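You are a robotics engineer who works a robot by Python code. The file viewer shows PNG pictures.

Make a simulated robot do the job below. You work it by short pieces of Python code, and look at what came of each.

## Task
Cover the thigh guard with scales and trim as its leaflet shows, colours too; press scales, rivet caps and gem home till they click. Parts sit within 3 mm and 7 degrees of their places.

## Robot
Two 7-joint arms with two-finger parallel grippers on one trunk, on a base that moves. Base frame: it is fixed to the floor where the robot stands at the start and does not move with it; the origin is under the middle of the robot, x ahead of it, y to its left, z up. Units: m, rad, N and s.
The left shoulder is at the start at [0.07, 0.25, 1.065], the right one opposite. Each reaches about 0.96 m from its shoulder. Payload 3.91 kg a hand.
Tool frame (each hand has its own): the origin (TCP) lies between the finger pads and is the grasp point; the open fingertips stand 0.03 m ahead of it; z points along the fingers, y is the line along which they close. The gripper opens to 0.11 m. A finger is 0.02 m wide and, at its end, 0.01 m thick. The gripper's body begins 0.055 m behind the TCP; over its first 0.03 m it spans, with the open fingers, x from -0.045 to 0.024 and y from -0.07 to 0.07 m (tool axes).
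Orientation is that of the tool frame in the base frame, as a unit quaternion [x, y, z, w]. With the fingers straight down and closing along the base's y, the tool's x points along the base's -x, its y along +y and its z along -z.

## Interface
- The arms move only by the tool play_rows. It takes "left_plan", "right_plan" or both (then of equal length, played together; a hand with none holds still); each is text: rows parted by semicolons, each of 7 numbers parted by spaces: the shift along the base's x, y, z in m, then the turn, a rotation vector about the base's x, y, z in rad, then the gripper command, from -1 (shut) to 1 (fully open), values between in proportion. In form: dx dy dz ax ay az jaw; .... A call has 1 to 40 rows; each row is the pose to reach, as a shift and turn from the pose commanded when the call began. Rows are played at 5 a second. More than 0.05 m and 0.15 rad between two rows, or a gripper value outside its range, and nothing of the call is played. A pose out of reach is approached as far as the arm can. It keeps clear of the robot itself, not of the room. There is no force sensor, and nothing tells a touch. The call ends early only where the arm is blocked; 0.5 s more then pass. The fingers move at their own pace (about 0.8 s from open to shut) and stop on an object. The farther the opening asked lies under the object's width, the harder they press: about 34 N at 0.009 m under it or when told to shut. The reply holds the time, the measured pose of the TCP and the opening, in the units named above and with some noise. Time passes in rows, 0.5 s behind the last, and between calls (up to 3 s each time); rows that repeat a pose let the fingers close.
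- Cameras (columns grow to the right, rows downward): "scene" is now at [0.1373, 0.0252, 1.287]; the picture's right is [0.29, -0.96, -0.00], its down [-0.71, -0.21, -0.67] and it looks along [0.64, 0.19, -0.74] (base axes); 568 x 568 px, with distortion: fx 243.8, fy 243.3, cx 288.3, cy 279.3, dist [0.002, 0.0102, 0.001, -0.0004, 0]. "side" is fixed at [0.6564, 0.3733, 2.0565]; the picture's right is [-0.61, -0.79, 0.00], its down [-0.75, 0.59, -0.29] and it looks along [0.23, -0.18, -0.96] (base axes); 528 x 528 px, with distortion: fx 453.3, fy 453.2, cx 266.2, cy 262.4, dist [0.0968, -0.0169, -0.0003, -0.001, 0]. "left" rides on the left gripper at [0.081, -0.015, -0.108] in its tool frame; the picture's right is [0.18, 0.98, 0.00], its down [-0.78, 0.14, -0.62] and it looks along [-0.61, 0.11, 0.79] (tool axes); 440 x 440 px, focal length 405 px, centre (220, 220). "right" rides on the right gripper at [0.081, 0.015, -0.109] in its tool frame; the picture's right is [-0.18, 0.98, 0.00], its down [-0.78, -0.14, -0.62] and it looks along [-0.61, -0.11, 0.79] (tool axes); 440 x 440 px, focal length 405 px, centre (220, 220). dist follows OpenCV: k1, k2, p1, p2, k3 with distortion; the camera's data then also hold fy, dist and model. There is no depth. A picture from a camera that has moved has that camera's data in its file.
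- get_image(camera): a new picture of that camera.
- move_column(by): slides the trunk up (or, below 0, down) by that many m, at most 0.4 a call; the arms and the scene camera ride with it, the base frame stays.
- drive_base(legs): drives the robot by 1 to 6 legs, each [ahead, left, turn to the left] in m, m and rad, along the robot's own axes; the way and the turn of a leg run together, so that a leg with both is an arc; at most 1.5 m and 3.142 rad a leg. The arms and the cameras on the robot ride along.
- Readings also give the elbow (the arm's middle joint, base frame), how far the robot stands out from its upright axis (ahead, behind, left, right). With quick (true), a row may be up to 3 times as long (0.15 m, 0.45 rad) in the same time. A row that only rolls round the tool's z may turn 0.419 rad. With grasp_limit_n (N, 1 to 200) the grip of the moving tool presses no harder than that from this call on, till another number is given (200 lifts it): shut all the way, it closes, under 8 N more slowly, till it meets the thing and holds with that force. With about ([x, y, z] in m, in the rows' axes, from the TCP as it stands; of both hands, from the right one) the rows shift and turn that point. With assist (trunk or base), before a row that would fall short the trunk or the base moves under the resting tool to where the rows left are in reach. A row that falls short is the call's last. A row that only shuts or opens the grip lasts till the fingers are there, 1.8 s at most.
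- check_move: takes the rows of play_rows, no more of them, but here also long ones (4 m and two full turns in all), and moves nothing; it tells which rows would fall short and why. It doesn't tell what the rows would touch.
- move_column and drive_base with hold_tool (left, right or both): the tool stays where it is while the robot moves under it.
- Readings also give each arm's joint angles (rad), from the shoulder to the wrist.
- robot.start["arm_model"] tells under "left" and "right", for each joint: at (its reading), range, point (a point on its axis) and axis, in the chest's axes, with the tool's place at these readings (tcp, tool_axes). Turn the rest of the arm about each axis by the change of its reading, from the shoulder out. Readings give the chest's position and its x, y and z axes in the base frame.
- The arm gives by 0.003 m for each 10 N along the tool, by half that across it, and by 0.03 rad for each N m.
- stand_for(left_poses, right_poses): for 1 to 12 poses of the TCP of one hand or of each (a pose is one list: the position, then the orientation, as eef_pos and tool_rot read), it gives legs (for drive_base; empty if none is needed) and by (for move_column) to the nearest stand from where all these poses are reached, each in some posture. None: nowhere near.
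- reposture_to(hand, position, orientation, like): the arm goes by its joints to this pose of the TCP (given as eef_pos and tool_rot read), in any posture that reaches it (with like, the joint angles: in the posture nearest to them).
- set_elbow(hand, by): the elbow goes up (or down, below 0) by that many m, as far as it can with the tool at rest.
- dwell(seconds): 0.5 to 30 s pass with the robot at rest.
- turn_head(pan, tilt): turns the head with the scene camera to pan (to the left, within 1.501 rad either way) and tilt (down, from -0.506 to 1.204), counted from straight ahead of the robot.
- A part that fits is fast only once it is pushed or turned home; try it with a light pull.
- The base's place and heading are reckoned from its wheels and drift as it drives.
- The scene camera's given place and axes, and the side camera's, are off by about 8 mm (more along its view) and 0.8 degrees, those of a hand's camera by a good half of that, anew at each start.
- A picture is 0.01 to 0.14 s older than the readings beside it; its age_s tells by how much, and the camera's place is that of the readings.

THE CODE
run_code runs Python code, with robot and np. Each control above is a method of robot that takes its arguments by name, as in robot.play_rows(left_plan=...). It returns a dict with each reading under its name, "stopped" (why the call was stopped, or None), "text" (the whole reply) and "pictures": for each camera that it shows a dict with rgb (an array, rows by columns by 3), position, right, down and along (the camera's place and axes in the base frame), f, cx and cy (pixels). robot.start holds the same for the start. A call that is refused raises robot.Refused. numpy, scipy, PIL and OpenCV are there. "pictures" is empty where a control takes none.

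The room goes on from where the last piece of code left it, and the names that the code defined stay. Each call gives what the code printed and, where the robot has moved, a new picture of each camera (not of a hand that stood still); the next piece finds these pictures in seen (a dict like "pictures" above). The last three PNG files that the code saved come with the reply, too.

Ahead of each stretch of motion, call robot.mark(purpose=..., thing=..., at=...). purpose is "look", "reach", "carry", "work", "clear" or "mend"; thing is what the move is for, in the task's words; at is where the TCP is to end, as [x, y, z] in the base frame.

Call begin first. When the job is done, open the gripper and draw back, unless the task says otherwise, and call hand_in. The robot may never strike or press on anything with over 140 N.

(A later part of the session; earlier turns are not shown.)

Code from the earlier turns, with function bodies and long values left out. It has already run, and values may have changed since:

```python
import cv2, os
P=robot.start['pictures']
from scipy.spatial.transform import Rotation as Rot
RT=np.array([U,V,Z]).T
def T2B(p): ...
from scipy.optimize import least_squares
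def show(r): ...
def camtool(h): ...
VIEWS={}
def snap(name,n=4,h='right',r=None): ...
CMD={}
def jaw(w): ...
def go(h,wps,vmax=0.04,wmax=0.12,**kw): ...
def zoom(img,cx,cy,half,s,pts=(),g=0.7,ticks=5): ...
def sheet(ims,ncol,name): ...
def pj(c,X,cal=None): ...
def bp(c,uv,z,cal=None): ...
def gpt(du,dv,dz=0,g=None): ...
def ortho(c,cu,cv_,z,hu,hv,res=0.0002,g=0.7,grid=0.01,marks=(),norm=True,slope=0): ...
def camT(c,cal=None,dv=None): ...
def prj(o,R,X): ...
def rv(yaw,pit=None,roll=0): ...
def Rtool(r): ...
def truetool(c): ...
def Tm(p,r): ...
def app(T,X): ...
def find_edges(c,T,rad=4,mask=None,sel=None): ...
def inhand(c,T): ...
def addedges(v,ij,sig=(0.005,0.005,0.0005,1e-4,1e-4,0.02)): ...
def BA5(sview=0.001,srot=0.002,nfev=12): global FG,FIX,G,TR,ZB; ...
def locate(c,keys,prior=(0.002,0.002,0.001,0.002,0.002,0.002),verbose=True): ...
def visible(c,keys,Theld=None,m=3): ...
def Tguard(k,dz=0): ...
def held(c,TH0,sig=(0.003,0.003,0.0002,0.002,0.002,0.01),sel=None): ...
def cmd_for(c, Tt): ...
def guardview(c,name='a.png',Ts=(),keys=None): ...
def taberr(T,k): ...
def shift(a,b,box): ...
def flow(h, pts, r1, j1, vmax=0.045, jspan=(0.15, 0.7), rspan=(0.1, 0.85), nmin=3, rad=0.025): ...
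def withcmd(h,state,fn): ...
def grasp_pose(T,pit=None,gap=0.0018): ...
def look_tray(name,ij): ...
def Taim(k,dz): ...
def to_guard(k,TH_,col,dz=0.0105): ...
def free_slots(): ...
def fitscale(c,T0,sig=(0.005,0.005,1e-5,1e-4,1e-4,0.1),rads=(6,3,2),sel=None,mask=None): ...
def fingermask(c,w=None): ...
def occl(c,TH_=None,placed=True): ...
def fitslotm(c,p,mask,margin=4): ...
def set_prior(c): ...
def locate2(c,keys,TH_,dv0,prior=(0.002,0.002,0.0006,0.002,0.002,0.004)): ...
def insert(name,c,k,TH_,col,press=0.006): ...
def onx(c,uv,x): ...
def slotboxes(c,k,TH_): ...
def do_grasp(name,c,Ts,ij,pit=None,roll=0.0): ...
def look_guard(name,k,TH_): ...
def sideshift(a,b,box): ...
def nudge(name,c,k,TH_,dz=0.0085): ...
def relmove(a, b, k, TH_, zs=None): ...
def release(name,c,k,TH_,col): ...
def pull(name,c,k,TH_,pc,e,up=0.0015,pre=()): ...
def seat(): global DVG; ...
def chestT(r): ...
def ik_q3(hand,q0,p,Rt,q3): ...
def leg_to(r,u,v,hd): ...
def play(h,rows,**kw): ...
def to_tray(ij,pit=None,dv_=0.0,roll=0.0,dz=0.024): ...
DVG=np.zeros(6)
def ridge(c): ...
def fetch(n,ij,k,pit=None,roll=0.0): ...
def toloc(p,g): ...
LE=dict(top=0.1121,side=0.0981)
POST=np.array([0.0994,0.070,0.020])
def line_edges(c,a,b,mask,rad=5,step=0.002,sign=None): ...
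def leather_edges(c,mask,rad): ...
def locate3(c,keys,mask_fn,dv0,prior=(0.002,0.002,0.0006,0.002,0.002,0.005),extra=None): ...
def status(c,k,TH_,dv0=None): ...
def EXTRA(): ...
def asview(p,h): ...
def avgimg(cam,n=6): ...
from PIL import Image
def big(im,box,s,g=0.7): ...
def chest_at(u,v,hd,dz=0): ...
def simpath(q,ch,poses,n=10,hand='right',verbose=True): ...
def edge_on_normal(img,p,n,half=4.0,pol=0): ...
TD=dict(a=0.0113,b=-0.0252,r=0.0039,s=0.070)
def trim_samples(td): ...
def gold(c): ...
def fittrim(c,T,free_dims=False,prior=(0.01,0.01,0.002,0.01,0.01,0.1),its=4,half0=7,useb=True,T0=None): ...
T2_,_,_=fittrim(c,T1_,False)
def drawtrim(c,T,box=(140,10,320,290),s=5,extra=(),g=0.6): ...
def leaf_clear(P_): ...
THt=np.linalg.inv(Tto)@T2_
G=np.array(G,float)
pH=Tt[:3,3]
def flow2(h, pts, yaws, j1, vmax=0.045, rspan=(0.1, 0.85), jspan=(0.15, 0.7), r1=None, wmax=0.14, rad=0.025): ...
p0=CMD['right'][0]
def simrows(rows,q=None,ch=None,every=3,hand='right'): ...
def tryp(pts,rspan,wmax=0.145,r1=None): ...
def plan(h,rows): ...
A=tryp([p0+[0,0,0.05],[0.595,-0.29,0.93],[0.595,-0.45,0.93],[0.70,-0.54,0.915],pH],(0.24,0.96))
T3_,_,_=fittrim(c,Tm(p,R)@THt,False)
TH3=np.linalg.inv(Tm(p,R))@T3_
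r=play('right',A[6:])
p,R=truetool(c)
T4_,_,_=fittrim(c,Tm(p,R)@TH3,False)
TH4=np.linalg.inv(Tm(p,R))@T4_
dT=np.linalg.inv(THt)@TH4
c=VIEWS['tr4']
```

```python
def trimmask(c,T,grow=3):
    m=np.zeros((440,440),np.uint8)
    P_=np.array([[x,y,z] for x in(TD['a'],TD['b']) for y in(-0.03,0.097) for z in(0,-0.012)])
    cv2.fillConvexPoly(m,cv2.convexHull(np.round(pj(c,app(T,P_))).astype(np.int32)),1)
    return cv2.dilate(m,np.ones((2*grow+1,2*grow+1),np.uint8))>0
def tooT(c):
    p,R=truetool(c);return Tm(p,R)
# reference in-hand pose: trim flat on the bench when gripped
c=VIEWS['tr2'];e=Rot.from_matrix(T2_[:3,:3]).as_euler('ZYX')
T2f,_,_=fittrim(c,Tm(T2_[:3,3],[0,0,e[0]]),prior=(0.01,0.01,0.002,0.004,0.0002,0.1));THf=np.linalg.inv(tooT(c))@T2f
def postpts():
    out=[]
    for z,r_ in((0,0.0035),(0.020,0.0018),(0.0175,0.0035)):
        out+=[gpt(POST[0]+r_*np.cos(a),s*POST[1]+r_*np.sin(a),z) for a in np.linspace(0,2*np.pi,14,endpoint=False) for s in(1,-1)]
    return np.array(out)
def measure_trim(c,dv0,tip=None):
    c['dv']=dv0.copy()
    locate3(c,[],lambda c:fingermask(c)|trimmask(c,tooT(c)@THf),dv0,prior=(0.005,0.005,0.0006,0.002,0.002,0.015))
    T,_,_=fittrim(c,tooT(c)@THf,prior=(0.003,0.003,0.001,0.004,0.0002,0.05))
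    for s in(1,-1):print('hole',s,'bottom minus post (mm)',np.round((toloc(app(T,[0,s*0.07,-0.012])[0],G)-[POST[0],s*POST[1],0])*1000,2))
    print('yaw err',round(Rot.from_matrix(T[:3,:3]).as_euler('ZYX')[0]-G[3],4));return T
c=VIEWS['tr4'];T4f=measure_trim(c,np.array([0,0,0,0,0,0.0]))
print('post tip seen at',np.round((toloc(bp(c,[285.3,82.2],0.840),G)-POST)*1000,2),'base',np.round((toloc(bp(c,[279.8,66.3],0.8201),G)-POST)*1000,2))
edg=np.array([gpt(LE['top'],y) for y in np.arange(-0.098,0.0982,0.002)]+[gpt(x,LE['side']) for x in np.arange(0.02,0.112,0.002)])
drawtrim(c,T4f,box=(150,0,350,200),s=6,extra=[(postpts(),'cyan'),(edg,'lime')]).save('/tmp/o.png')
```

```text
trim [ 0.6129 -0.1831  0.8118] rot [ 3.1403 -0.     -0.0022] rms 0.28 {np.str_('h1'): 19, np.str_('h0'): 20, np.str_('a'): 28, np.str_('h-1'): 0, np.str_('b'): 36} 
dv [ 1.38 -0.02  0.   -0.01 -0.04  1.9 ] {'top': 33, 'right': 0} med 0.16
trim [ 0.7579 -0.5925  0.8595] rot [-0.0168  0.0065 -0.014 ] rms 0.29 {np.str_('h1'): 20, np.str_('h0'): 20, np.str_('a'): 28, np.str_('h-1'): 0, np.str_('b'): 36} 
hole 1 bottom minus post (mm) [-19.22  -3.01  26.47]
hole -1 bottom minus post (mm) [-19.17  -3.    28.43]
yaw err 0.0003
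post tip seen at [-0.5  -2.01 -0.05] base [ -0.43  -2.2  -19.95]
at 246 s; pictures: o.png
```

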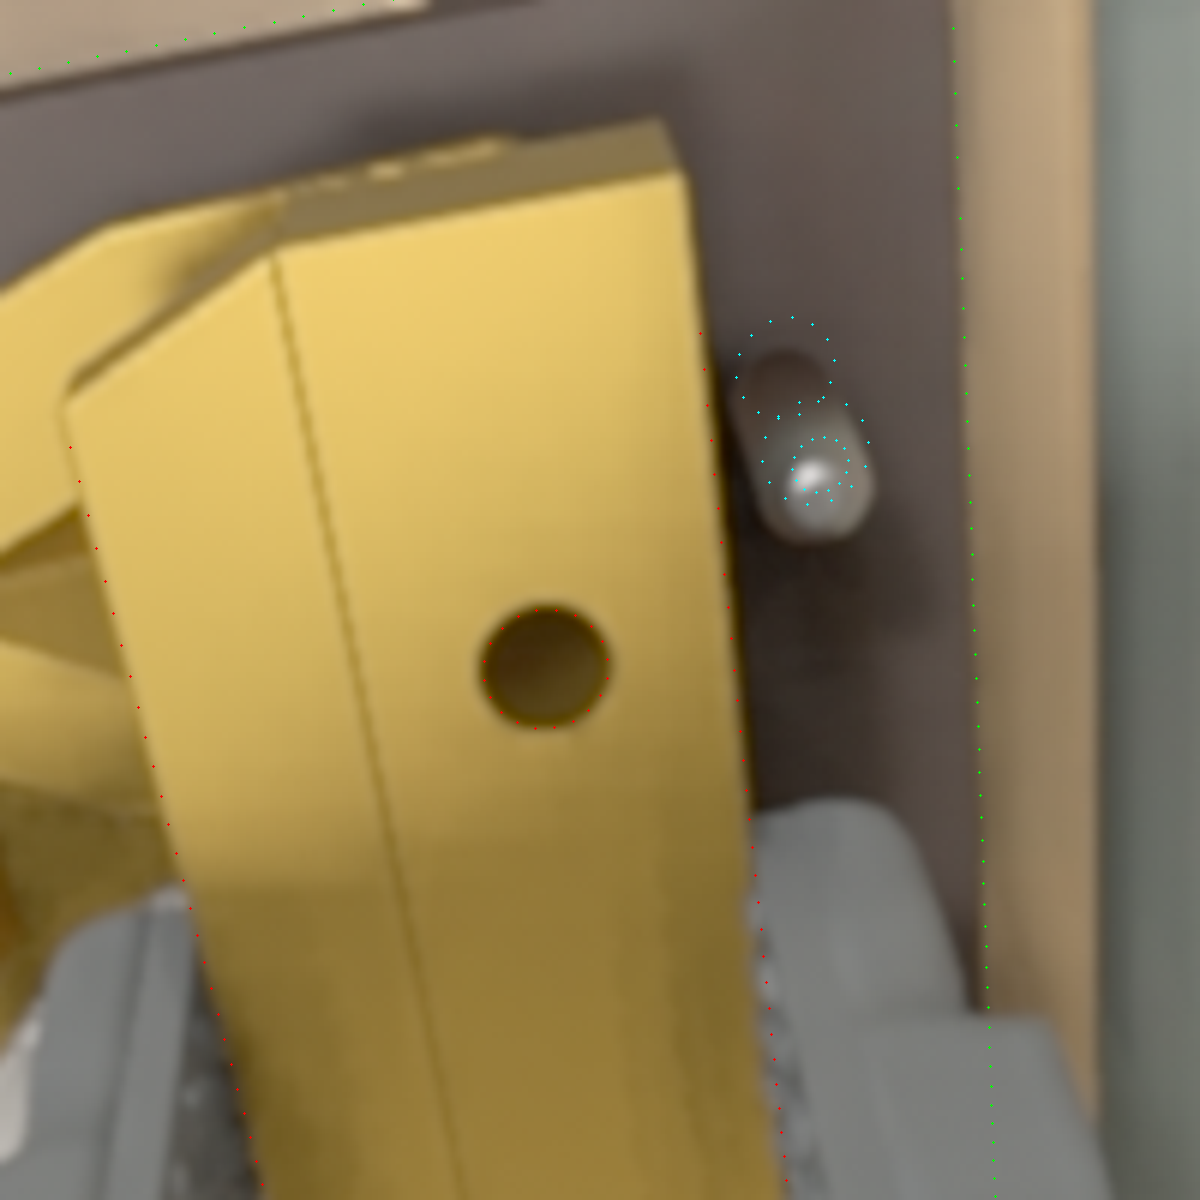

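```python
def leather_edges(c,mask,rad):
    eu,ev=gpt(1,0)-gpt(0,0),gpt(0,1)-gpt(0,0)
    out={'top':line_edges(c,gpt(LE['top'],-0.094),gpt(LE['top'],0.094),mask,rad,sign=eu)}
    for nm,s in(('left',1),('right',-1)):
        out[nm]=line_edges(c,gpt(0.02,s*LE['side']),gpt(0.108,s*LE['side']),mask,rad,sign=s*ev)
    return out
c=VIEWS['tr4'];T4f=measure_trim(c,np.array([0.0014,0.002,0,0,0,0.002]))
ptip=toloc(bp(c,[285.3,82.2],0.840),G);pbase=toloc(bp(c,[279.8,66.3],0.8201),G);print('post',ptip,pbase)
POFF=((ptip+pbase)/2-POST)*[1,1,0];print(POFF)
drawtrim(c,T4f,box=(0,0,350,200),s=4,extra=[(postpts(),'cyan'),(edg,'lime')]).save('/tmp/o.png')
```

```text
dv [ 1.37  0.63  0.   -0.02  0.03  2.57] {'top': 33, 'left': 23, 'right': 0} med 0.05
trim [ 0.758  -0.5919  0.8595] rot [-0.0161  0.0065 -0.0141] rms 0.30 {np.str_('h1'): 20, np.str_('h0'): 20, np.str_('a'): 28, np.str_('h-1'): 0, np.str_('b'): 36} 
hole 1 bottom minus post (mm) [-19.22  -2.37  26.47]
hole -1 bottom minus post (mm) [-19.07  -2.35  28.43]
yaw err 0.001
post [0.0989 0.0686 0.0199] [0.099  0.0685 0.    ]
[-0.0005 -0.0014 -0.    ]
at 246 s; pictures: o.png
```

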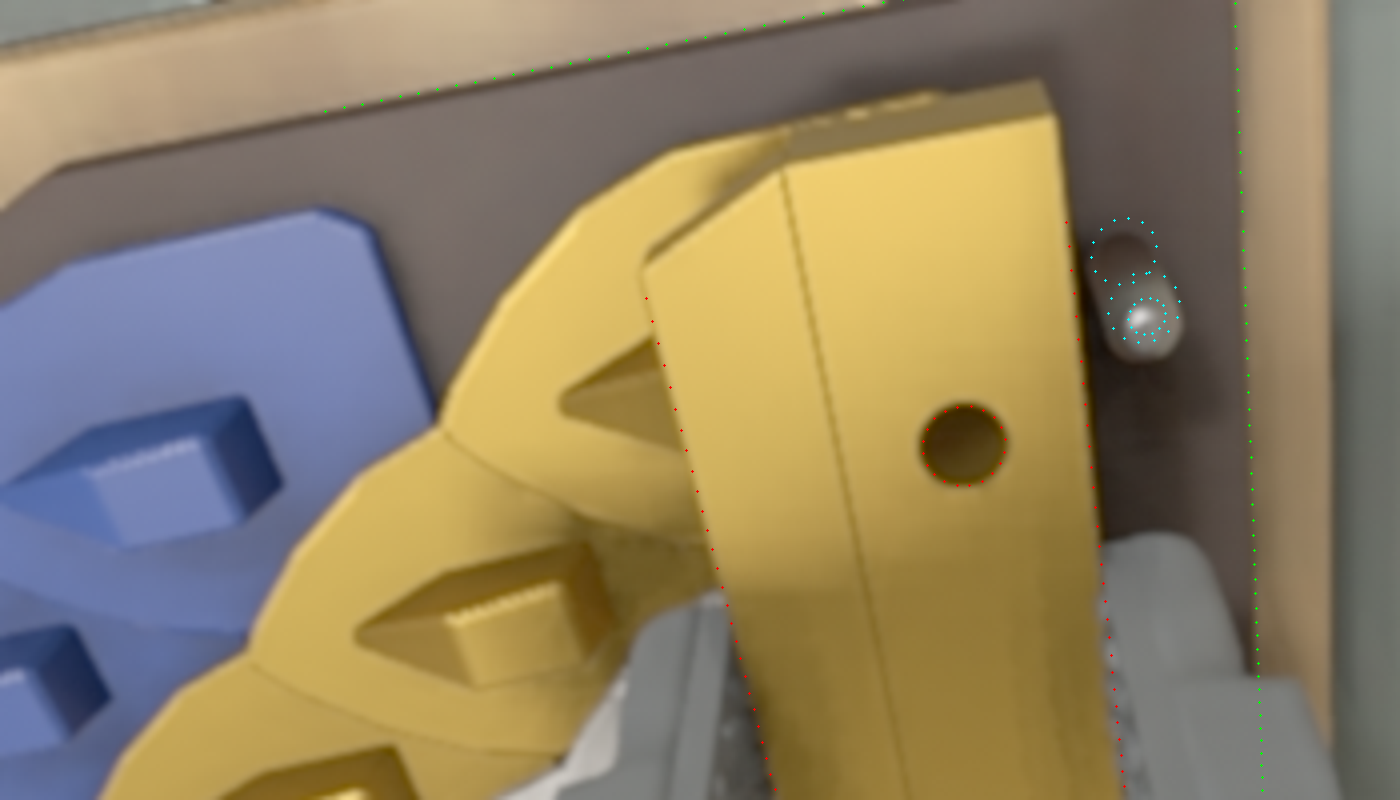

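```python
def trim_goal(c,T,h,droll=0.0,dyaw=None):
    # tool command that puts the trim's near hole bottom over the near post at height h above the leather
    e=Rot.from_matrix(T[:3,:3]).as_euler('ZYX');dy=(G[3]-e[0]) if dyaw is None else dyaw
    dR=(Rot.from_euler('z',dy)*Rot.from_euler('x',droll)).as_matrix();Rn=dR@T[:3,:3]
    tgt=gpt(POST[0]+POFF[0],POST[1]+POFF[1],h);Tn=Tm(tgt-Rn@np.array([0,0.07,-0.012]),Rn)
    return cmd_for(c,Tn@np.linalg.inv(T)@tooT(c))
pc,rc_=trim_goal(c,T4f,0.0225,droll=0.007);print(pc-CMD['right'][0],rc_-CMD['right'][1])
j=CMD['right'][2]
r=play('right',flow('right',[pc+[-0.003,0,0.003],pc],rc_,j,rspan=(0,0.7),nmin=4))
c=snap('tr5',10);T5=measure_trim(c,VIEWS['tr4']['dv'])
drawtrim(c,T5,box=(60,0,400,300),s=4,extra=[(postpts()+POFF,'cyan'),(edg,'lime')]).save('/tmp/o.png')
```

```text
[ 0.0187  0.0003 -0.0041] [ 0.0055  0.0056 -0.001 ]
t 247.5 stopped None T [ 0.7726 -0.546   0.8798] w 0.0347 elbow [ 0.459 -0.749  1.077] q [ 0.75  0.96 -0.96  1.83  1.13 -1.58  2.22] chest z 1.2461
tr5 tool [ 0.77   -0.5479  0.8788] rot [ 0.0048  0.0078 -1.5949] cmd-meas [2.5221 3.0345 0.4528] [ 0.0006 -0.0022 -0.0019]
dv [0.05 1.43 0.   0.01 0.08 6.35] {'top': 1, 'left': 34, 'right': 0} med 0.04
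trim [ 0.7763 -0.5927  0.854 ] rot [-0.0158  0.0017 -0.0142] rms 0.33 {np.str_('h1'): 20, np.str_('h0'): 20, np.str_('a'): 30, np.str_('h-1'): 0, np.str_('b'): 30} 
hole 1 bottom minus post (mm) [-0.83 -2.91 20.97]
hole -1 bottom minus post (mm) [-0.65 -2.89 22.96]
yaw err 0.0013
at 248 s; pictures: scene, right, side, o.png
```

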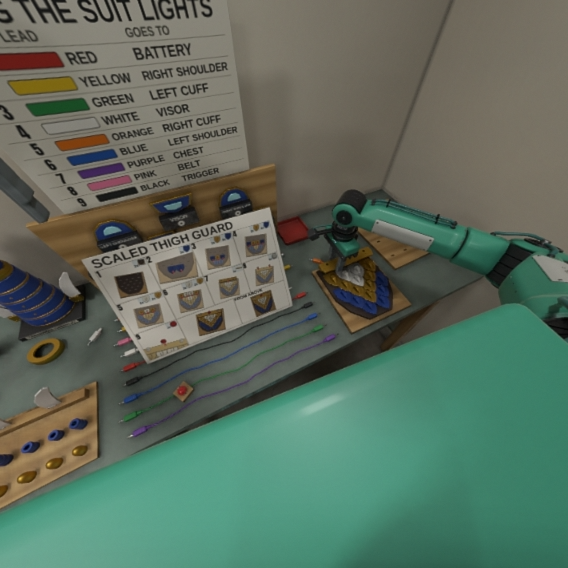

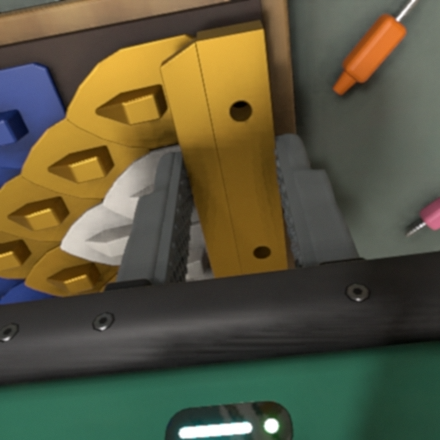

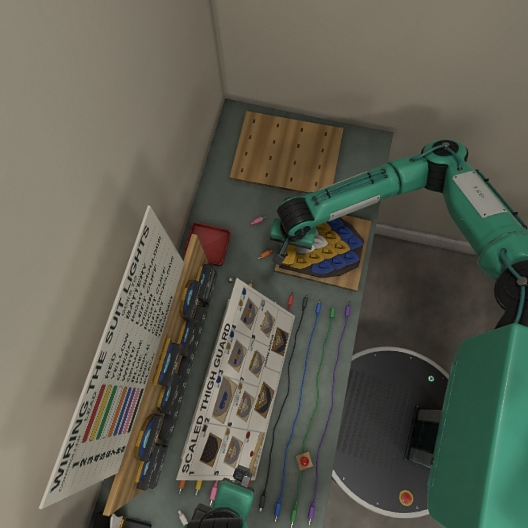

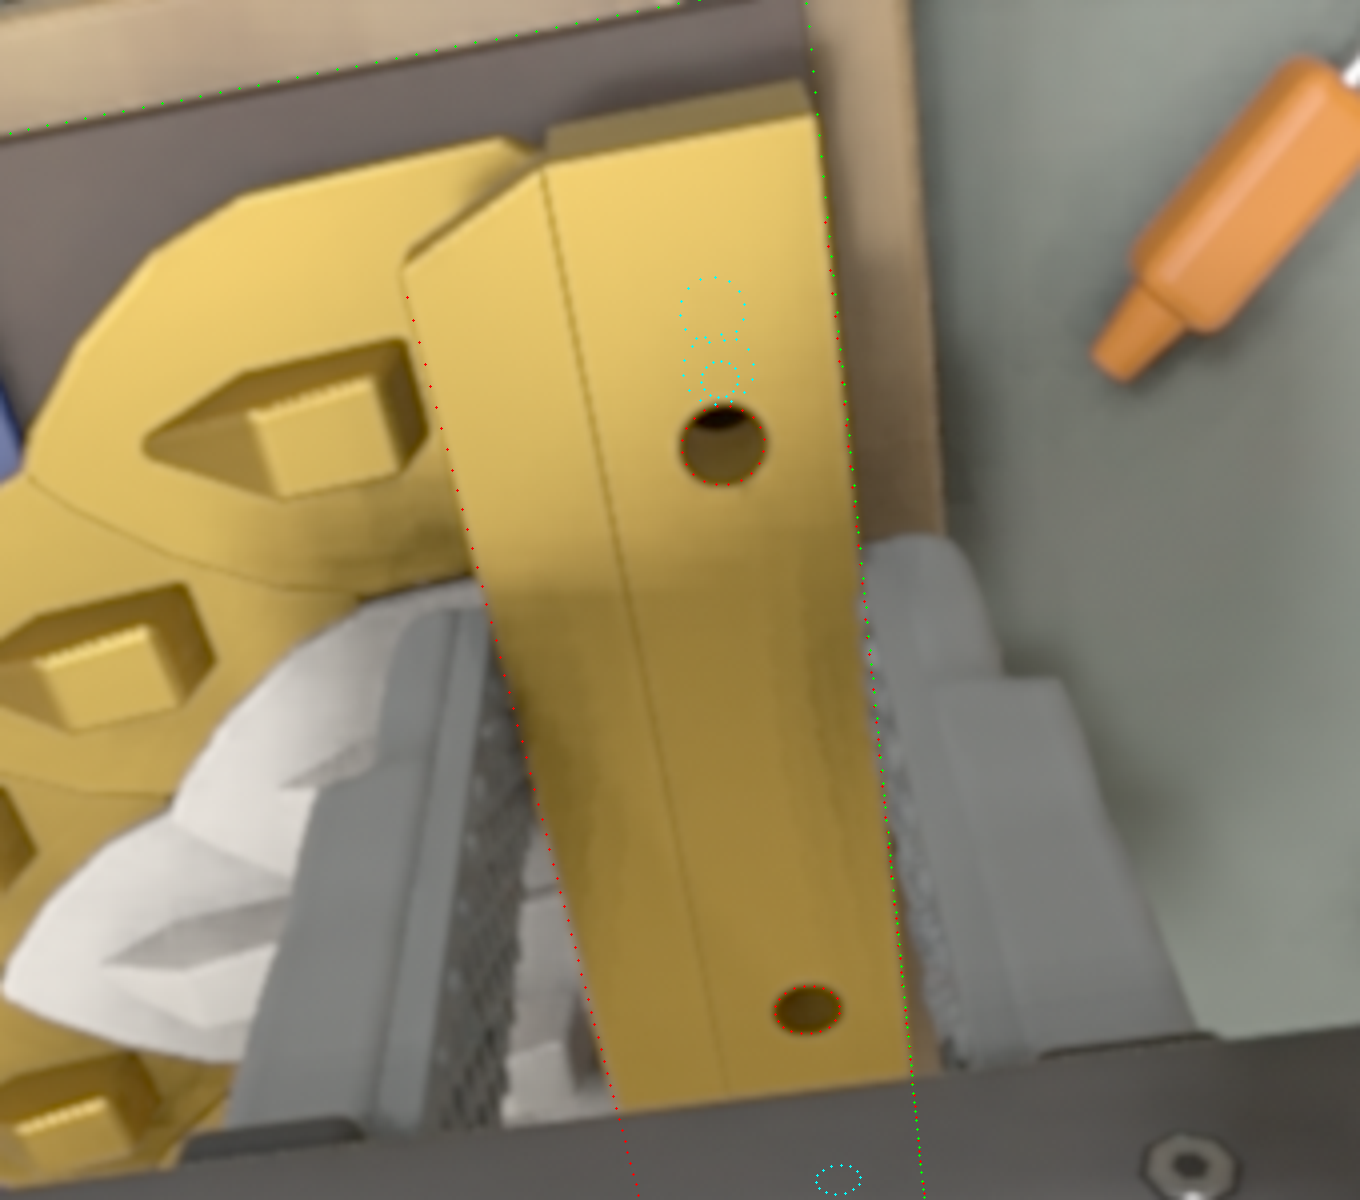

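```python
def track(a,b,X,half=0.007,res=0.00025):
    # patch round X (taken as level) in view a, found in view b; gives its pixel in b
    n=int(2*half/res);g=(np.arange(n)-(n-1)/2)*res
    def patch(c,m):
        gg=(np.arange(n+2*m)-(n+2*m-1)/2)*res;UU,VV=np.meshgrid(X[0]+gg,X[1]+gg)
        uv=pj(c,np.c_[UU.ravel(),VV.ravel(),np.full(UU.size,X[2])]).astype(np.float32)
        L=np.log(c['rgbf'].mean(2)+8).astype(np.float32);L=cv2.GaussianBlur(L,(0,0),0.7)-cv2.GaussianBlur(L,(0,0),4)
        return cv2.remap(L,uv[:,0].reshape(UU.shape),uv[:,1].reshape(UU.shape),cv2.INTER_CUBIC)
    m=14;A=patch(a,0);B=patch(b,m);S_=cv2.matchTemplate(B,A,cv2.TM_CCOEFF_NORMED);iy,ix=np.unravel_index(S_.argmax(),S_.shape)
    if not(0<ix<2*m and 0<iy<2*m):return None
    fx=0.5*(S_[iy,ix-1]-S_[iy,ix+1])/(S_[iy,ix-1]-2*S_[iy,ix]+S_[iy,ix+1]);fy=0.5*(S_[iy-1,ix]-S_[iy+1,ix])/(S_[iy-1,ix]-2*S_[iy,ix]+S_[iy+1,ix])
    return pj(b,X+np.array([(ix+fx-m)*res,(iy+fy-m)*res,0]))[0],float(S_.max())
def register(a,b,feats,prior=(0.005,0.005,0.002,0.003,0.003,0.01),half=0.006):
    Xs=[bp(a,uv,z) for uv,z in feats];dv0=b['dv'].copy()
    for it in range(2):
        ob=[]
        for X in Xs:
            t=track(a,b,X,half)
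            if t is not None and t[1]>0.6:ob.append((X,t[0],t[1]))
        f=lambda x:np.ravel([prj(*camT(b,None,x),o[0])[0]-o[1] for o in ob])
        s=least_squares(lambda x:np.r_[f(x)/0.3,(x-dv0)/np.array(prior)],b['dv'],x_scale=1e-3,loss='soft_l1');b['dv']=s.x
    print('reg dv',np.round(s.x*1000,2),'n',len(ob),'cc',np.round([o[2] for o in ob],2),'res',np.round(f(s.x),1))
a=VIEWS['tr4'];b=VIEWS['tr5']
feats=[((38,120),0.838),((130,158),0.838),((78,204),0.838),((40,245),0.838),((111,107),0.828),((62,163),0.828),((90,158),0.829),((382,76),0.806),((78,55),0.824),((17,41),0.820)]
register(a,b,feats)
def report(c):
    T,_,_=fittrim(c,tooT(c)@THf,prior=(0.003,0.003,0.001,0.004,0.0002,0.05))
    for s in(1,-1):print('hole',s,'bottom minus post (mm)',np.round((toloc(app(T,[0,s*0.07,-0.012])[0],G)-[POST[0],s*POST[1],0]-POFF)*1000,2))
    return T
T5=report(b)
```

```text
reg dv [ 0.42  1.62  0.44 -1.02  1.94  5.92] n 8 cc [0.98 0.99 0.83 0.92 0.98 0.99 0.9  0.99] res [-0.  -0.1 -0.2  0.  -1.2  0.3  0.   1.6  1.1 -0.7  0.6 -0.2 -0.  -0.1 -0.1  0.1]
trim [ 0.7764 -0.5927  0.8546] rot [-0.0162  0.0035 -0.0153] rms 0.33 {np.str_('h1'): 20, np.str_('h0'): 20, np.str_('a'): 30, np.str_('h-1'): 0, np.str_('b'): 30} 
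hole 1 bottom minus post (mm) [-0.31 -1.42 21.48]
hole -1 bottom minus post (mm) [-0.19 -1.41 23.62]
at 248 s; pictures: none, as the robot has not moved
```

```python
c=VIEWS['tr5']
pc,rc_=trim_goal(c,T5,0.0215,droll=0.005);j=CMD['right'][2];print(pc-CMD['right'][0])
r=go('right',[(pc,rc_,j,2),(pc+[0,0,-0.003],rc_,j,1),(pc+[0,0,-0.012],rc_,j,3)])
c=snap('tr6',8);c['dv']=VIEWS['tr5']['dv'].copy()
feats5=[((140,107),0.838),((90,165),0.838),((40,215),0.838),((66,117),0.828),((25,165),0.828),((98,112),0.829),((342,88),0.806),((390,22),0.806),((40,68),0.824),((120,50),0.825)]
register(VIEWS['tr5'],c,feats5);T6=report(c)
print('in hand',shift(VIEWS['tr5'],c,(165,20,268,125)),shift(VIEWS['tr5'],c,(235,235,280,268)))
drawtrim(c,T6,box=(60,0,400,300),s=4,extra=[(postpts()+POFF,'cyan')]).save('/tmp/o.png')
```

```text
[ 0.0003  0.0012 -0.0001]
t 249.1 stopped None T [ 0.7707 -0.5437  0.8682] w 0.0347 elbow [ 0.455 -0.744  1.07 ] q [ 0.74  0.95 -0.97  1.81  1.11 -1.56  2.22] chest z 1.2461
tr6 tool [ 0.7682 -0.5451  0.868 ] rot [ 0.0052  0.008  -1.5937] cmd-meas [ 4.5646  1.4361 -0.8168] [ 0.0041  0.0016 -0.0039]
reg dv [ 1.54  0.56 -0.46 -1.62  0.49  5.23] n 10 cc [0.97 0.99 0.99 0.99 0.99 0.98 0.99 0.99 0.99 0.99] res [ 0.  -0.   0.1 -0.  -0.1  0.  -0.1  0.5  0.1 -0.1  0.2 -0.3  0.2  0.  -0.1  0.1  0.1  0.  -0.7 -0. ]
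trim [ 0.7759 -0.5909  0.843 ] rot [-0.017   0.0019 -0.0191] rms 0.34 {np.str_('h1'): 20, np.str_('h0'): 20, np.str_('a'): 29, np.str_('h-1'): 0, np.str_('b'): 35} 
hole 1 bottom minus post (mm) [-0.72  0.25  9.57]
hole -1 bottom minus post (mm) [-0.7   0.27 12.25]
in hand [-0.1   0.07  0.9 ] [-0.    0.03  1.  ]
at 249 s; pictures: scene, right, side, o.png
```

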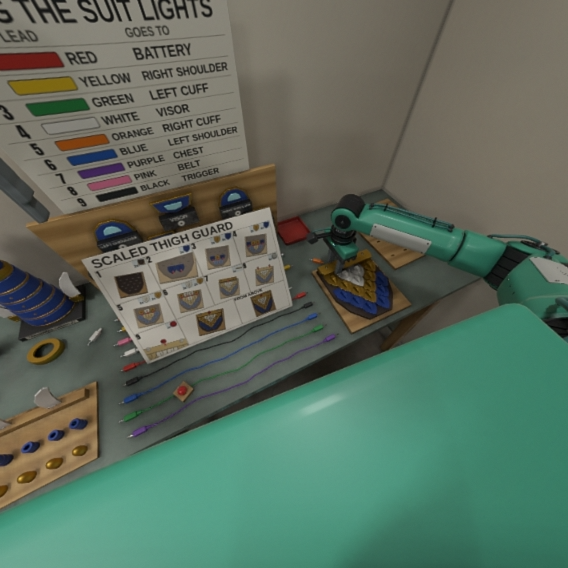

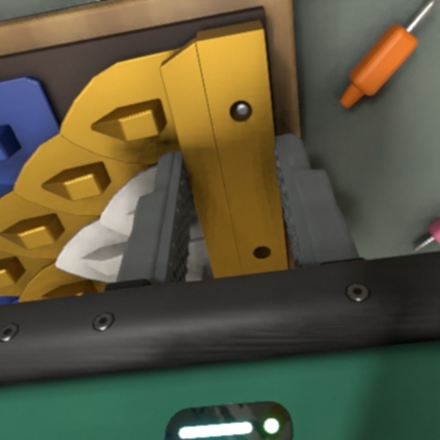

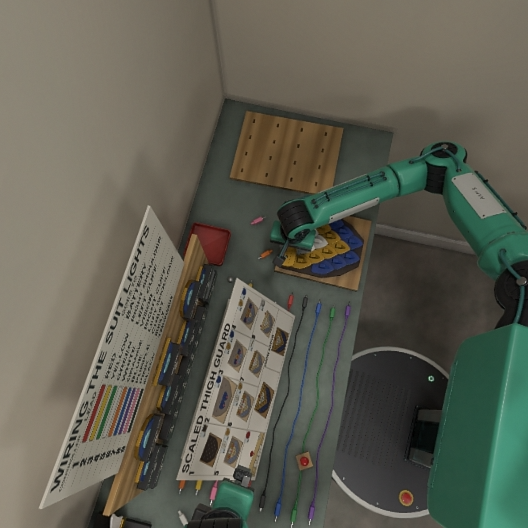

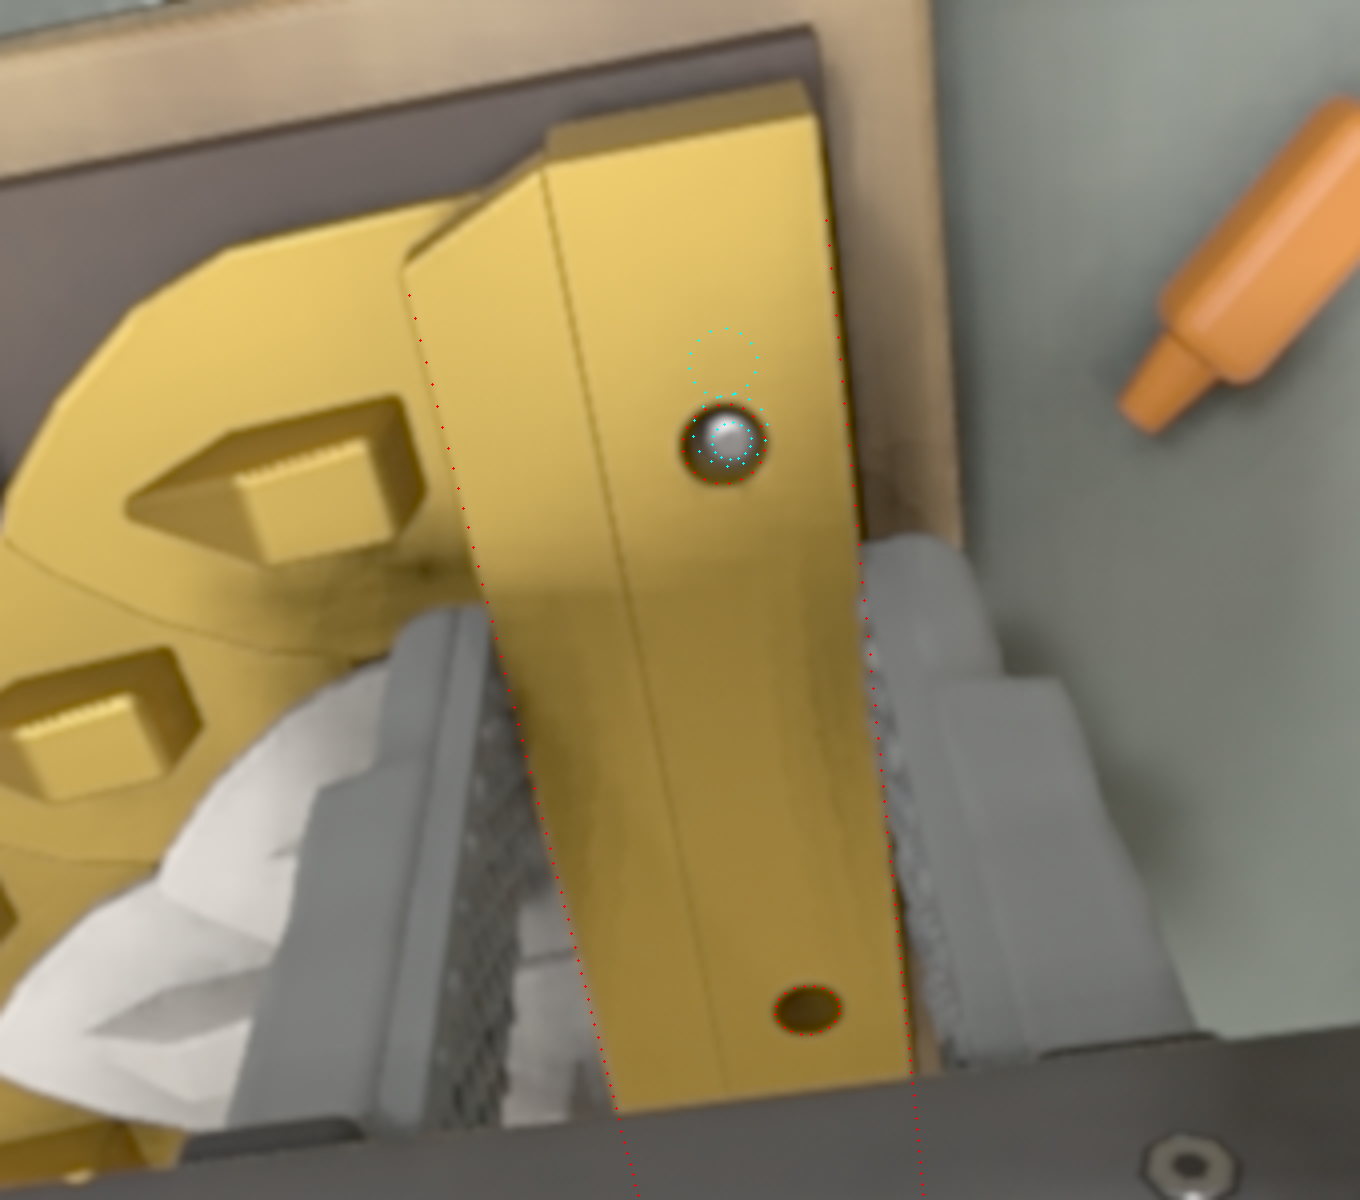

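```python
p0,r0,j=CMD['right'];pc=p0+[0.0005,-0.0001,-0.0085]
r=go('right',[(pc,r0,j,3)])
c=snap('tr7',6);c['dv']=VIEWS['tr6']['dv'].copy()
feats6=[((140,125),0.838),((82,183),0.838),((32,233),0.838),((60,134),0.828),((20,184),0.828),((94,128),0.829),((350,100),0.806),((398,34),0.806),((30,82),0.824),((115,64),0.825)]
register(VIEWS['tr6'],c,feats6);T7=report(c)
print('in hand',shift(VIEWS['tr6'],c,(165,20,268,90)),shift(VIEWS['tr6'],c,(235,235,280,268)))
robot.mark(purpose='clear',thing='trim',at=list(map(float,T2B(pc+[0,0,0.05]))))
r=go('right',[(pc,r0,jaw(0.0405),1),(pc+[0,0,0.001],r0,jaw(0.0415),1),(pc+[0,0,0.012],r0,jaw(0.043),1),(pc+[0,0,0.04],r0,jaw(0.046),1),(pc+[0,0,0.07],r0,jaw(0.05),1)])
c=snap('tr8',8);c['dv']=VIEWS['tr7']['dv'].copy()
ortho(c,0.765,-0.575,0.832,0.06,0.11,res=0.00016).save('/tmp/o.png')
```

```text
t 249.9 stopped None T [ 0.7715 -0.5441  0.8586] w 0.0347 elbow [ 0.458 -0.743  1.071] q [ 0.75  0.95 -1.    1.8   1.11 -1.54  2.22] chest z 1.2424
tr7 tool [ 0.7712 -0.5452  0.8588] rot [ 0.0015  0.0081 -1.5935] cmd-meas [ 2.0631  1.3895 -0.1367] [ 0.0078  0.0014 -0.0041]
reg dv [-0.55  0.52  0.05 -0.85 -1.62  5.17] n 10 cc [0.98 0.99 0.99 0.98 0.92 0.99 0.99 0.99 0.99 1.  ] res [-0.1 -0.  -0.2  0.2  0.5 -0.   0.1  0.3  0.  -0.   0.2 -0.2 -0.1 -0.   0.1  0.2 -0.2 -0.1 -0.1 -0.1]
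trim [ 0.7771 -0.5909  0.8344] rot [-0.0167  0.0021 -0.0269] rms 0.42 {np.str_('h1'): 15, np.str_('h0'): 20, np.str_('a'): 29, np.str_('h-1'): 0, np.str_('b'): 35} 
hole 1 bottom minus post (mm) [0.41 0.2  0.44]
hole -1 bottom minus post (mm) [0.47 0.25 4.21]
in hand [-0.04  0.67  0.95] [0.   0.03 1.  ]
t 251.6 stopped None T [ 0.7705 -0.5435  0.9316] w 0.0499 elbow [ 0.466 -0.755  1.093] q [ 0.83  0.97 -0.93  1.88  1.21 -1.67  2.25] chest z 1.2423
tr8 tool [ 0.7717 -0.5441  0.931 ] rot [ 0.0069  0.016  -1.5925] cmd-meas [ 1.5409  0.3385 -2.2932] [ 0.0024 -0.0065 -0.005 ]
at 252 s; pictures: scene, right, side, o.png
```

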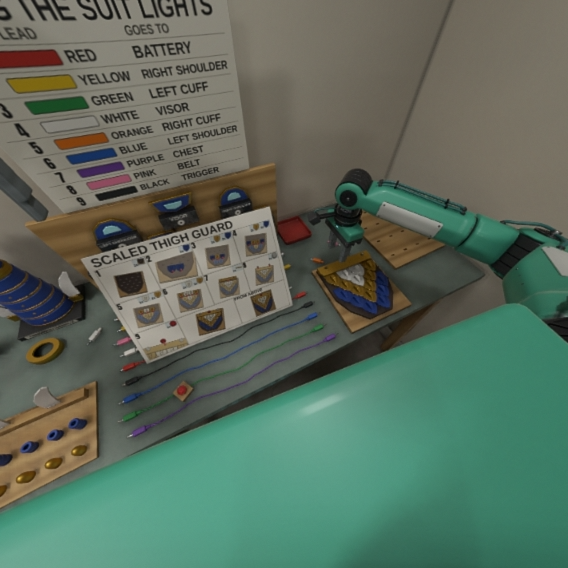

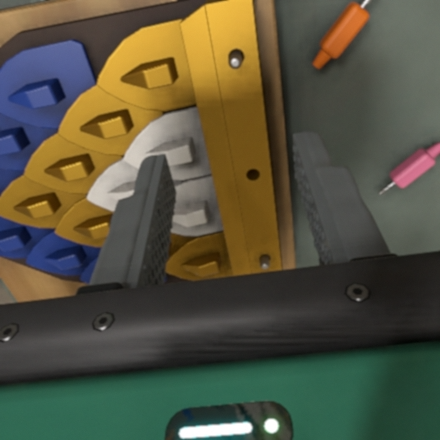

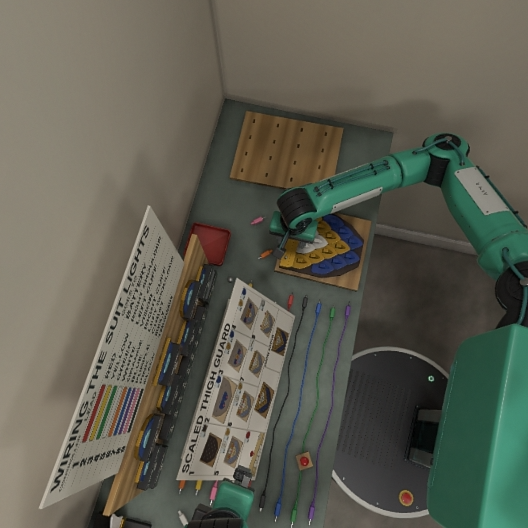

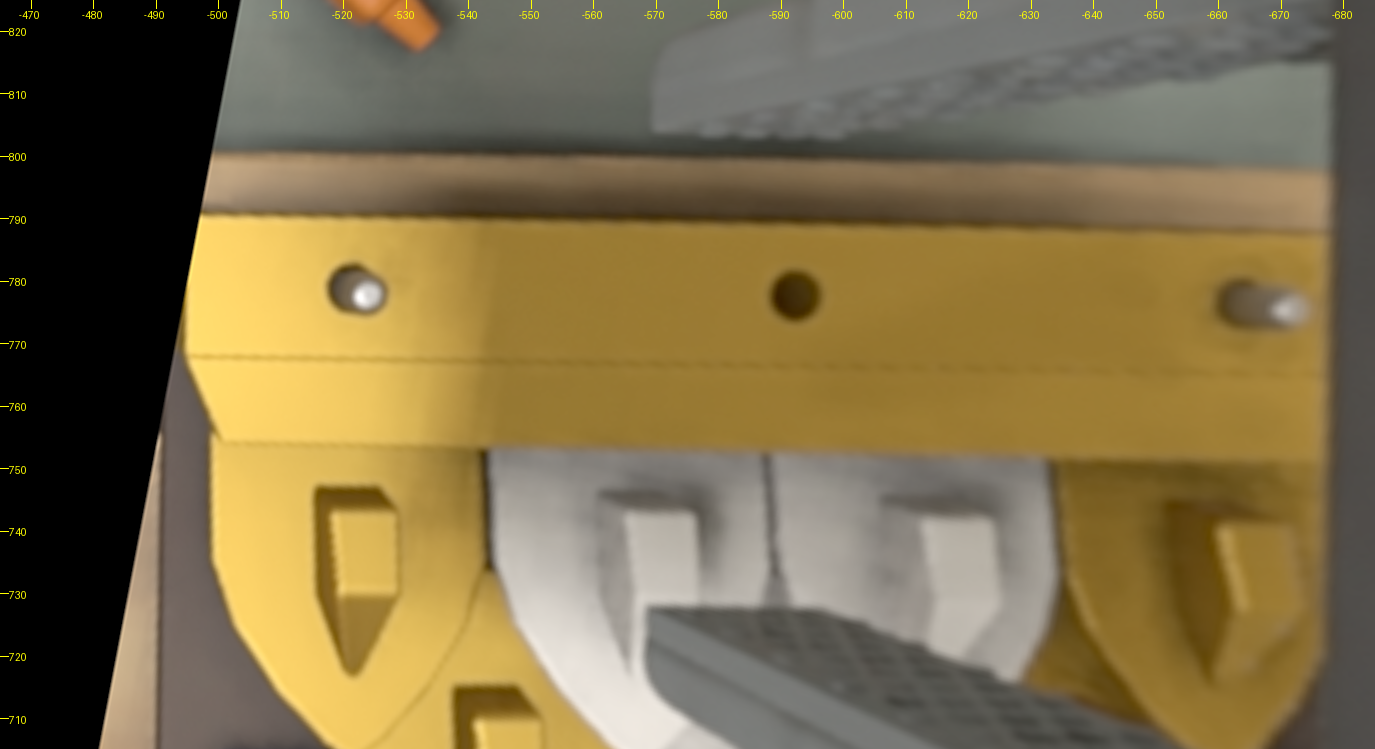

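```python
def fakeview(p,r_,w=0.07,h='right'):
    t,Rc=camtool(h);R=Rtool(r_);return dict(_R=R@Rc,_o=np.array(p)+R@t,hand=h,w=w)
def vis(c,X):
    uv=pj(c,X);m=fingermask(c);return [(tuple(np.round(q).astype(int).tolist()),bool(0<=q[0]<440 and 0<=q[1]<440 and not m[int(q[1]),int(q[0])])) for q in uv]
ROI=np.array([[0.925,-0.435,0.805],[0.85,-0.3,0.8],[0.93,-0.3,0.8],[0.99,-0.3,0.8],[0.8,-0.1,0.8],[0.9,-0.1,0.8],[0.98,-0.1,0.8],[0.85,0.08,0.8],[0.95,0.08,0.8],[0.96,-0.43,0.87]])
for p,yw,pt_ in [([0.865,-0.60,0.935],1.4,-0.6),([0.865,-0.60,0.935],1.25,-0.65),([0.88,-0.58,0.93],1.4,-0.7)]:
    c=fakeview(p,rv(yw,pt_),0.075);print(np.round(camT(c)[0],3),vis(c,ROI))
pL=np.array([0.875,-0.59,0.935]);rL=rv(1.38,-0.66)
p0=CMD['right'][0]
rows=flow2('right',[[0.80,-0.60,0.95],pL],(-np.pi/2,1.38),jaw(0.075),rspan=(0.0,1.0),r1=rL,wmax=0.145,rad=0.04)
print(len(rows));simrows(rows);print(robot.check_move(right_plan=plan('right',rows))['text'][:300])
```

```text
[ 0.833 -0.732  0.982] [((203, 134), True), ((306, 169), True), ((238, 183), True), ((190, 194), True), ((353, 210), False), ((288, 222), True), ((241, 231), True), ((327, 241), True), ((277, 249), True), ((173, 214), True)]
[ 0.813 -0.728  0.975] [((231, 118), True), ((346, 143), False), ((275, 163), True), ((228, 176), True), ((403, 182), False), ((334, 197), False), ((285, 208), True), ((378, 213), False), ((326, 224), True), ((205, 201), True)]
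[ 0.848 -0.716  0.963] [((208, 99), True), ((316, 134), True), ((243, 150), True), ((192, 162), True), ((360, 176), False), ((292, 189), True), ((242, 198), True), ((330, 206), True), ((279, 215), True), ((177, 188), True)]
21
1 [ 0.774 -0.545  0.929] e 0.0000 [ 0.85  0.96 -0.96  1.87  1.18 -1.68  2.11] elbow [ 0.47  -0.753  1.091]
4 [ 0.778 -0.553  0.932] e 0.0000 [ 0.89  0.99 -1.03  1.9   1.1  -1.66  1.72] elbow [ 0.471 -0.757  1.103]
7 [ 0.786 -0.57   0.939] e 0.0000 [ 0.91  1.05 -1.07  1.93  1.05 -1.54  1.3 ] elbow [ 0.456 -0.77   1.119]
10 [ 0.805 -0.591  0.945] e 0.0000 [ 0.92  1.12 -1.08  1.91  1.06 -1.35  0.83] elbow [ 0.437 -0.782  1.134]
13 [ 0.836 -0.595  0.943] e 0.0000 [ 0.92  1.12 -1.08  1.82  1.17 -1.15  0.31] elbow [ 0.435 -0.783  1.136]
16 [ 0.86  -0.592  0.938] e 0.0000 [ 0.92  1.1  -1.06  1.68  1.43 -1.04 -0.3 ] elbow [ 0.443 -0.779  1.13 ]
19 [ 0.871 -0.59   0.936] e 0.0000 [ 0.92  1.03 -1.02  1.49  1.73 -1.14 -0.94] elbow [ 0.462 -0.767  1.117]
21 [ 0.875 -0.59   0.935] e 0.0000 [ 0.94  0.96 -0.99  1.33  1.86 -1.31 -1.3 ] elbow [ 0.486 -0.752  1.108]
every row is in reach
at 252 s; pictures: scene, side
```

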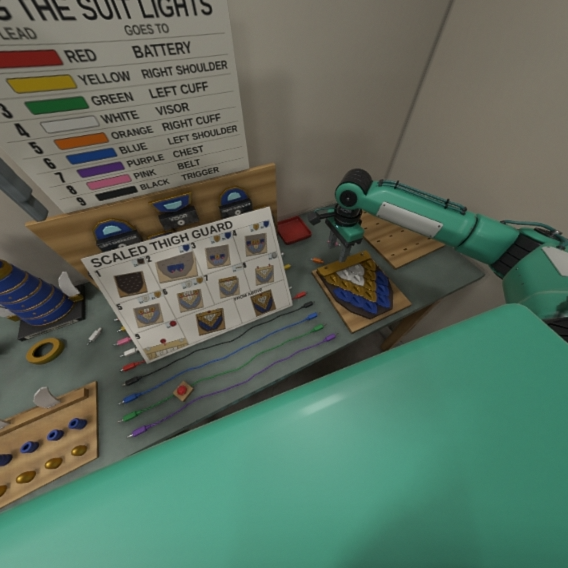

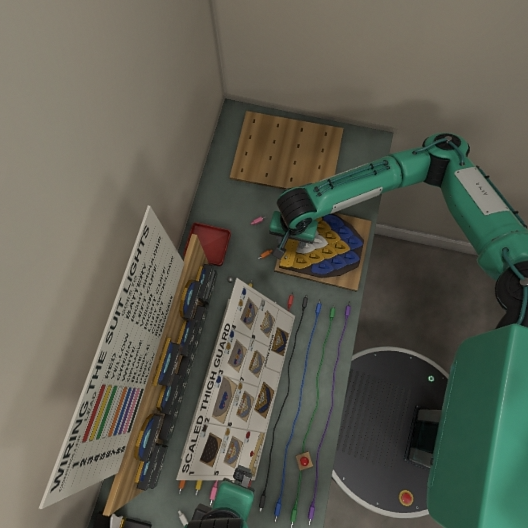

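```python
rL=rv(1.45,-0.64)
rows=flow2('right',[[0.80,-0.60,0.95],pL],(-np.pi/2,1.45),jaw(0.075),rspan=(0.0,1.0),r1=rL,wmax=0.14,rad=0.04)
robot.mark(purpose='reach',thing='first rivet cap',at=list(map(float,T2B([0.922,-0.445,0.83]))))
r=play('right',rows);show(r)
c=snap('nk0',14)
def upright(c,s=3,g=0.6,rows_=(0,310)):
    im=c['rgbf'][rows_[0]:rows_[1]][::-1,::-1];im=(255*np.clip(im/np.percentile(im,99.7),0,1)**g).astype(np.uint8)
    return Image.fromarray(im).resize((im.shape[1]*s,im.shape[0]*s),Image.BICUBIC)
upright(c).save('/tmp/o.png')
```

```text
t 256.7 stopped None T [ 0.8725 -0.5912  0.9357] w 0.075 elbow [ 0.489 -0.75   1.108] q [ 0.94  0.95 -0.98  1.33  1.84 -1.36 -1.36] chest z 1.2466
t 256.7 stopped None
left T [0.7627 0.0381 1.2742] rot [ 0.   0.  -0.1] w 0.1098 elbow [0.6511 0.3543 1.3047] q [ 1.76  0.9  -1.17  2.    1.93 -2.    1.2 ]
right T [ 0.8725 -0.5912  0.9357] rot [ 0.4666 -0.5289  1.4   ] w 0.075 elbow [ 0.4889 -0.7505  1.1078] q [ 0.94  0.95 -0.98  1.33  1.84 -1.36 -1.36]
nk0 tool [ 0.8704 -0.5901  0.937 ] rot [ 0.4659 -0.5283  1.4018] cmd-meas [ 4.6285  0.1244 -1.961 ] [-0.0031  0.0059 -0.0053]
at 257 s; pictures: scene, right, side, o.png
```

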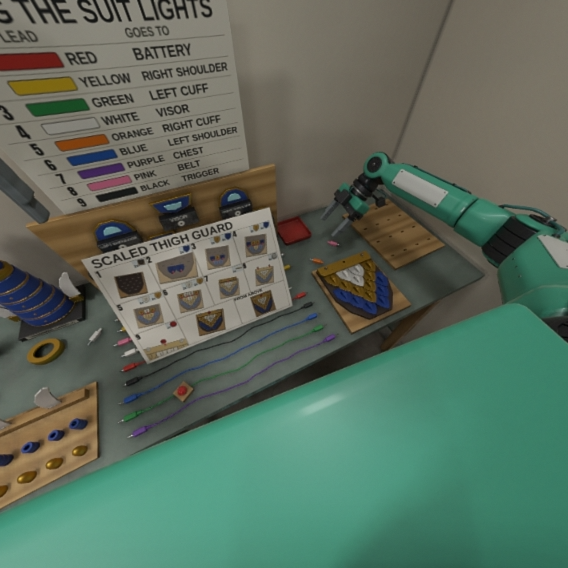

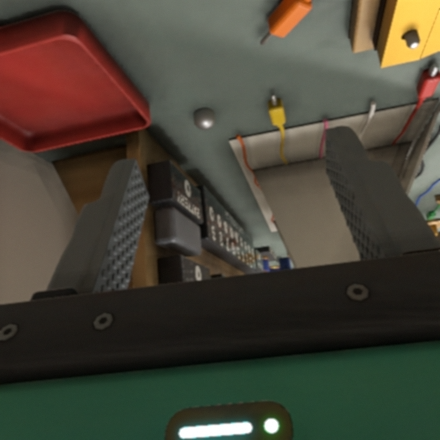

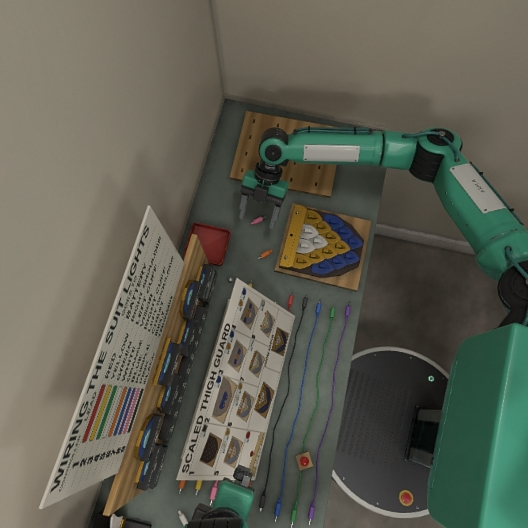

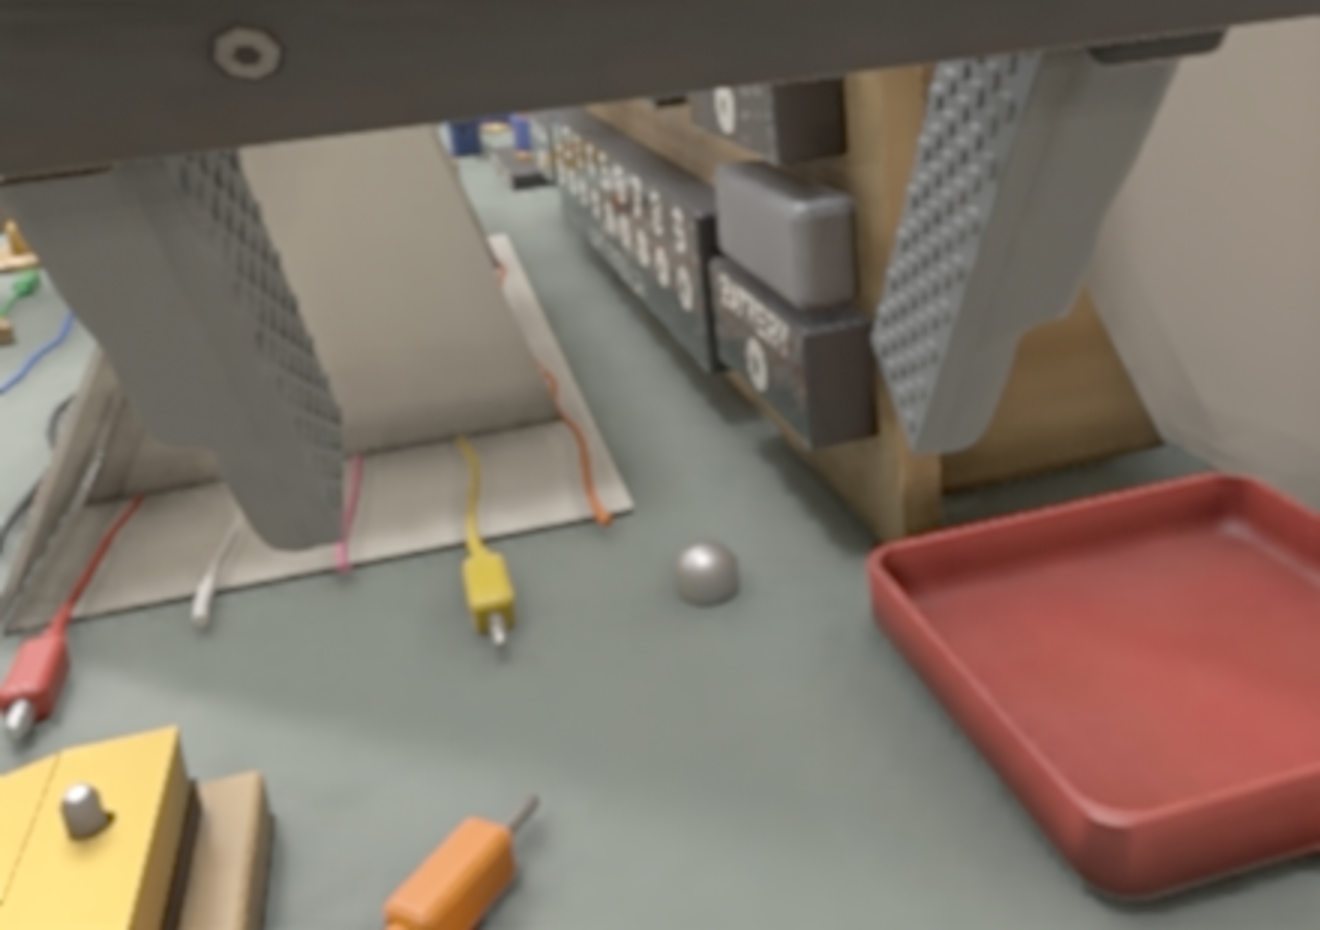

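```python
c=VIEWS['nk0']
def upz(c,cx,cy,half,s,g=0.5):
    return zoom(c['rgbf'],cx,cy,half,s,g=g,ticks=10).rotate(180)
sheet([upz(c,245,235,45,8),upz(c,190,185,45,8),upz(c,100,150,60,6),upz(c,204,118,20,18,0.8)],2,'/tmp/z.png')
SD3=avgimg('side',14)
big(P['side']['rgb'],(190,85,400,250),6,0.6).save('/tmp/b1.png')
big(SD3['rgb'],(190,85,400,250),6,0.6).save('/tmp/b2.png')
```

```text
at 257 s; pictures: z.png, b1.png, b2.png
```

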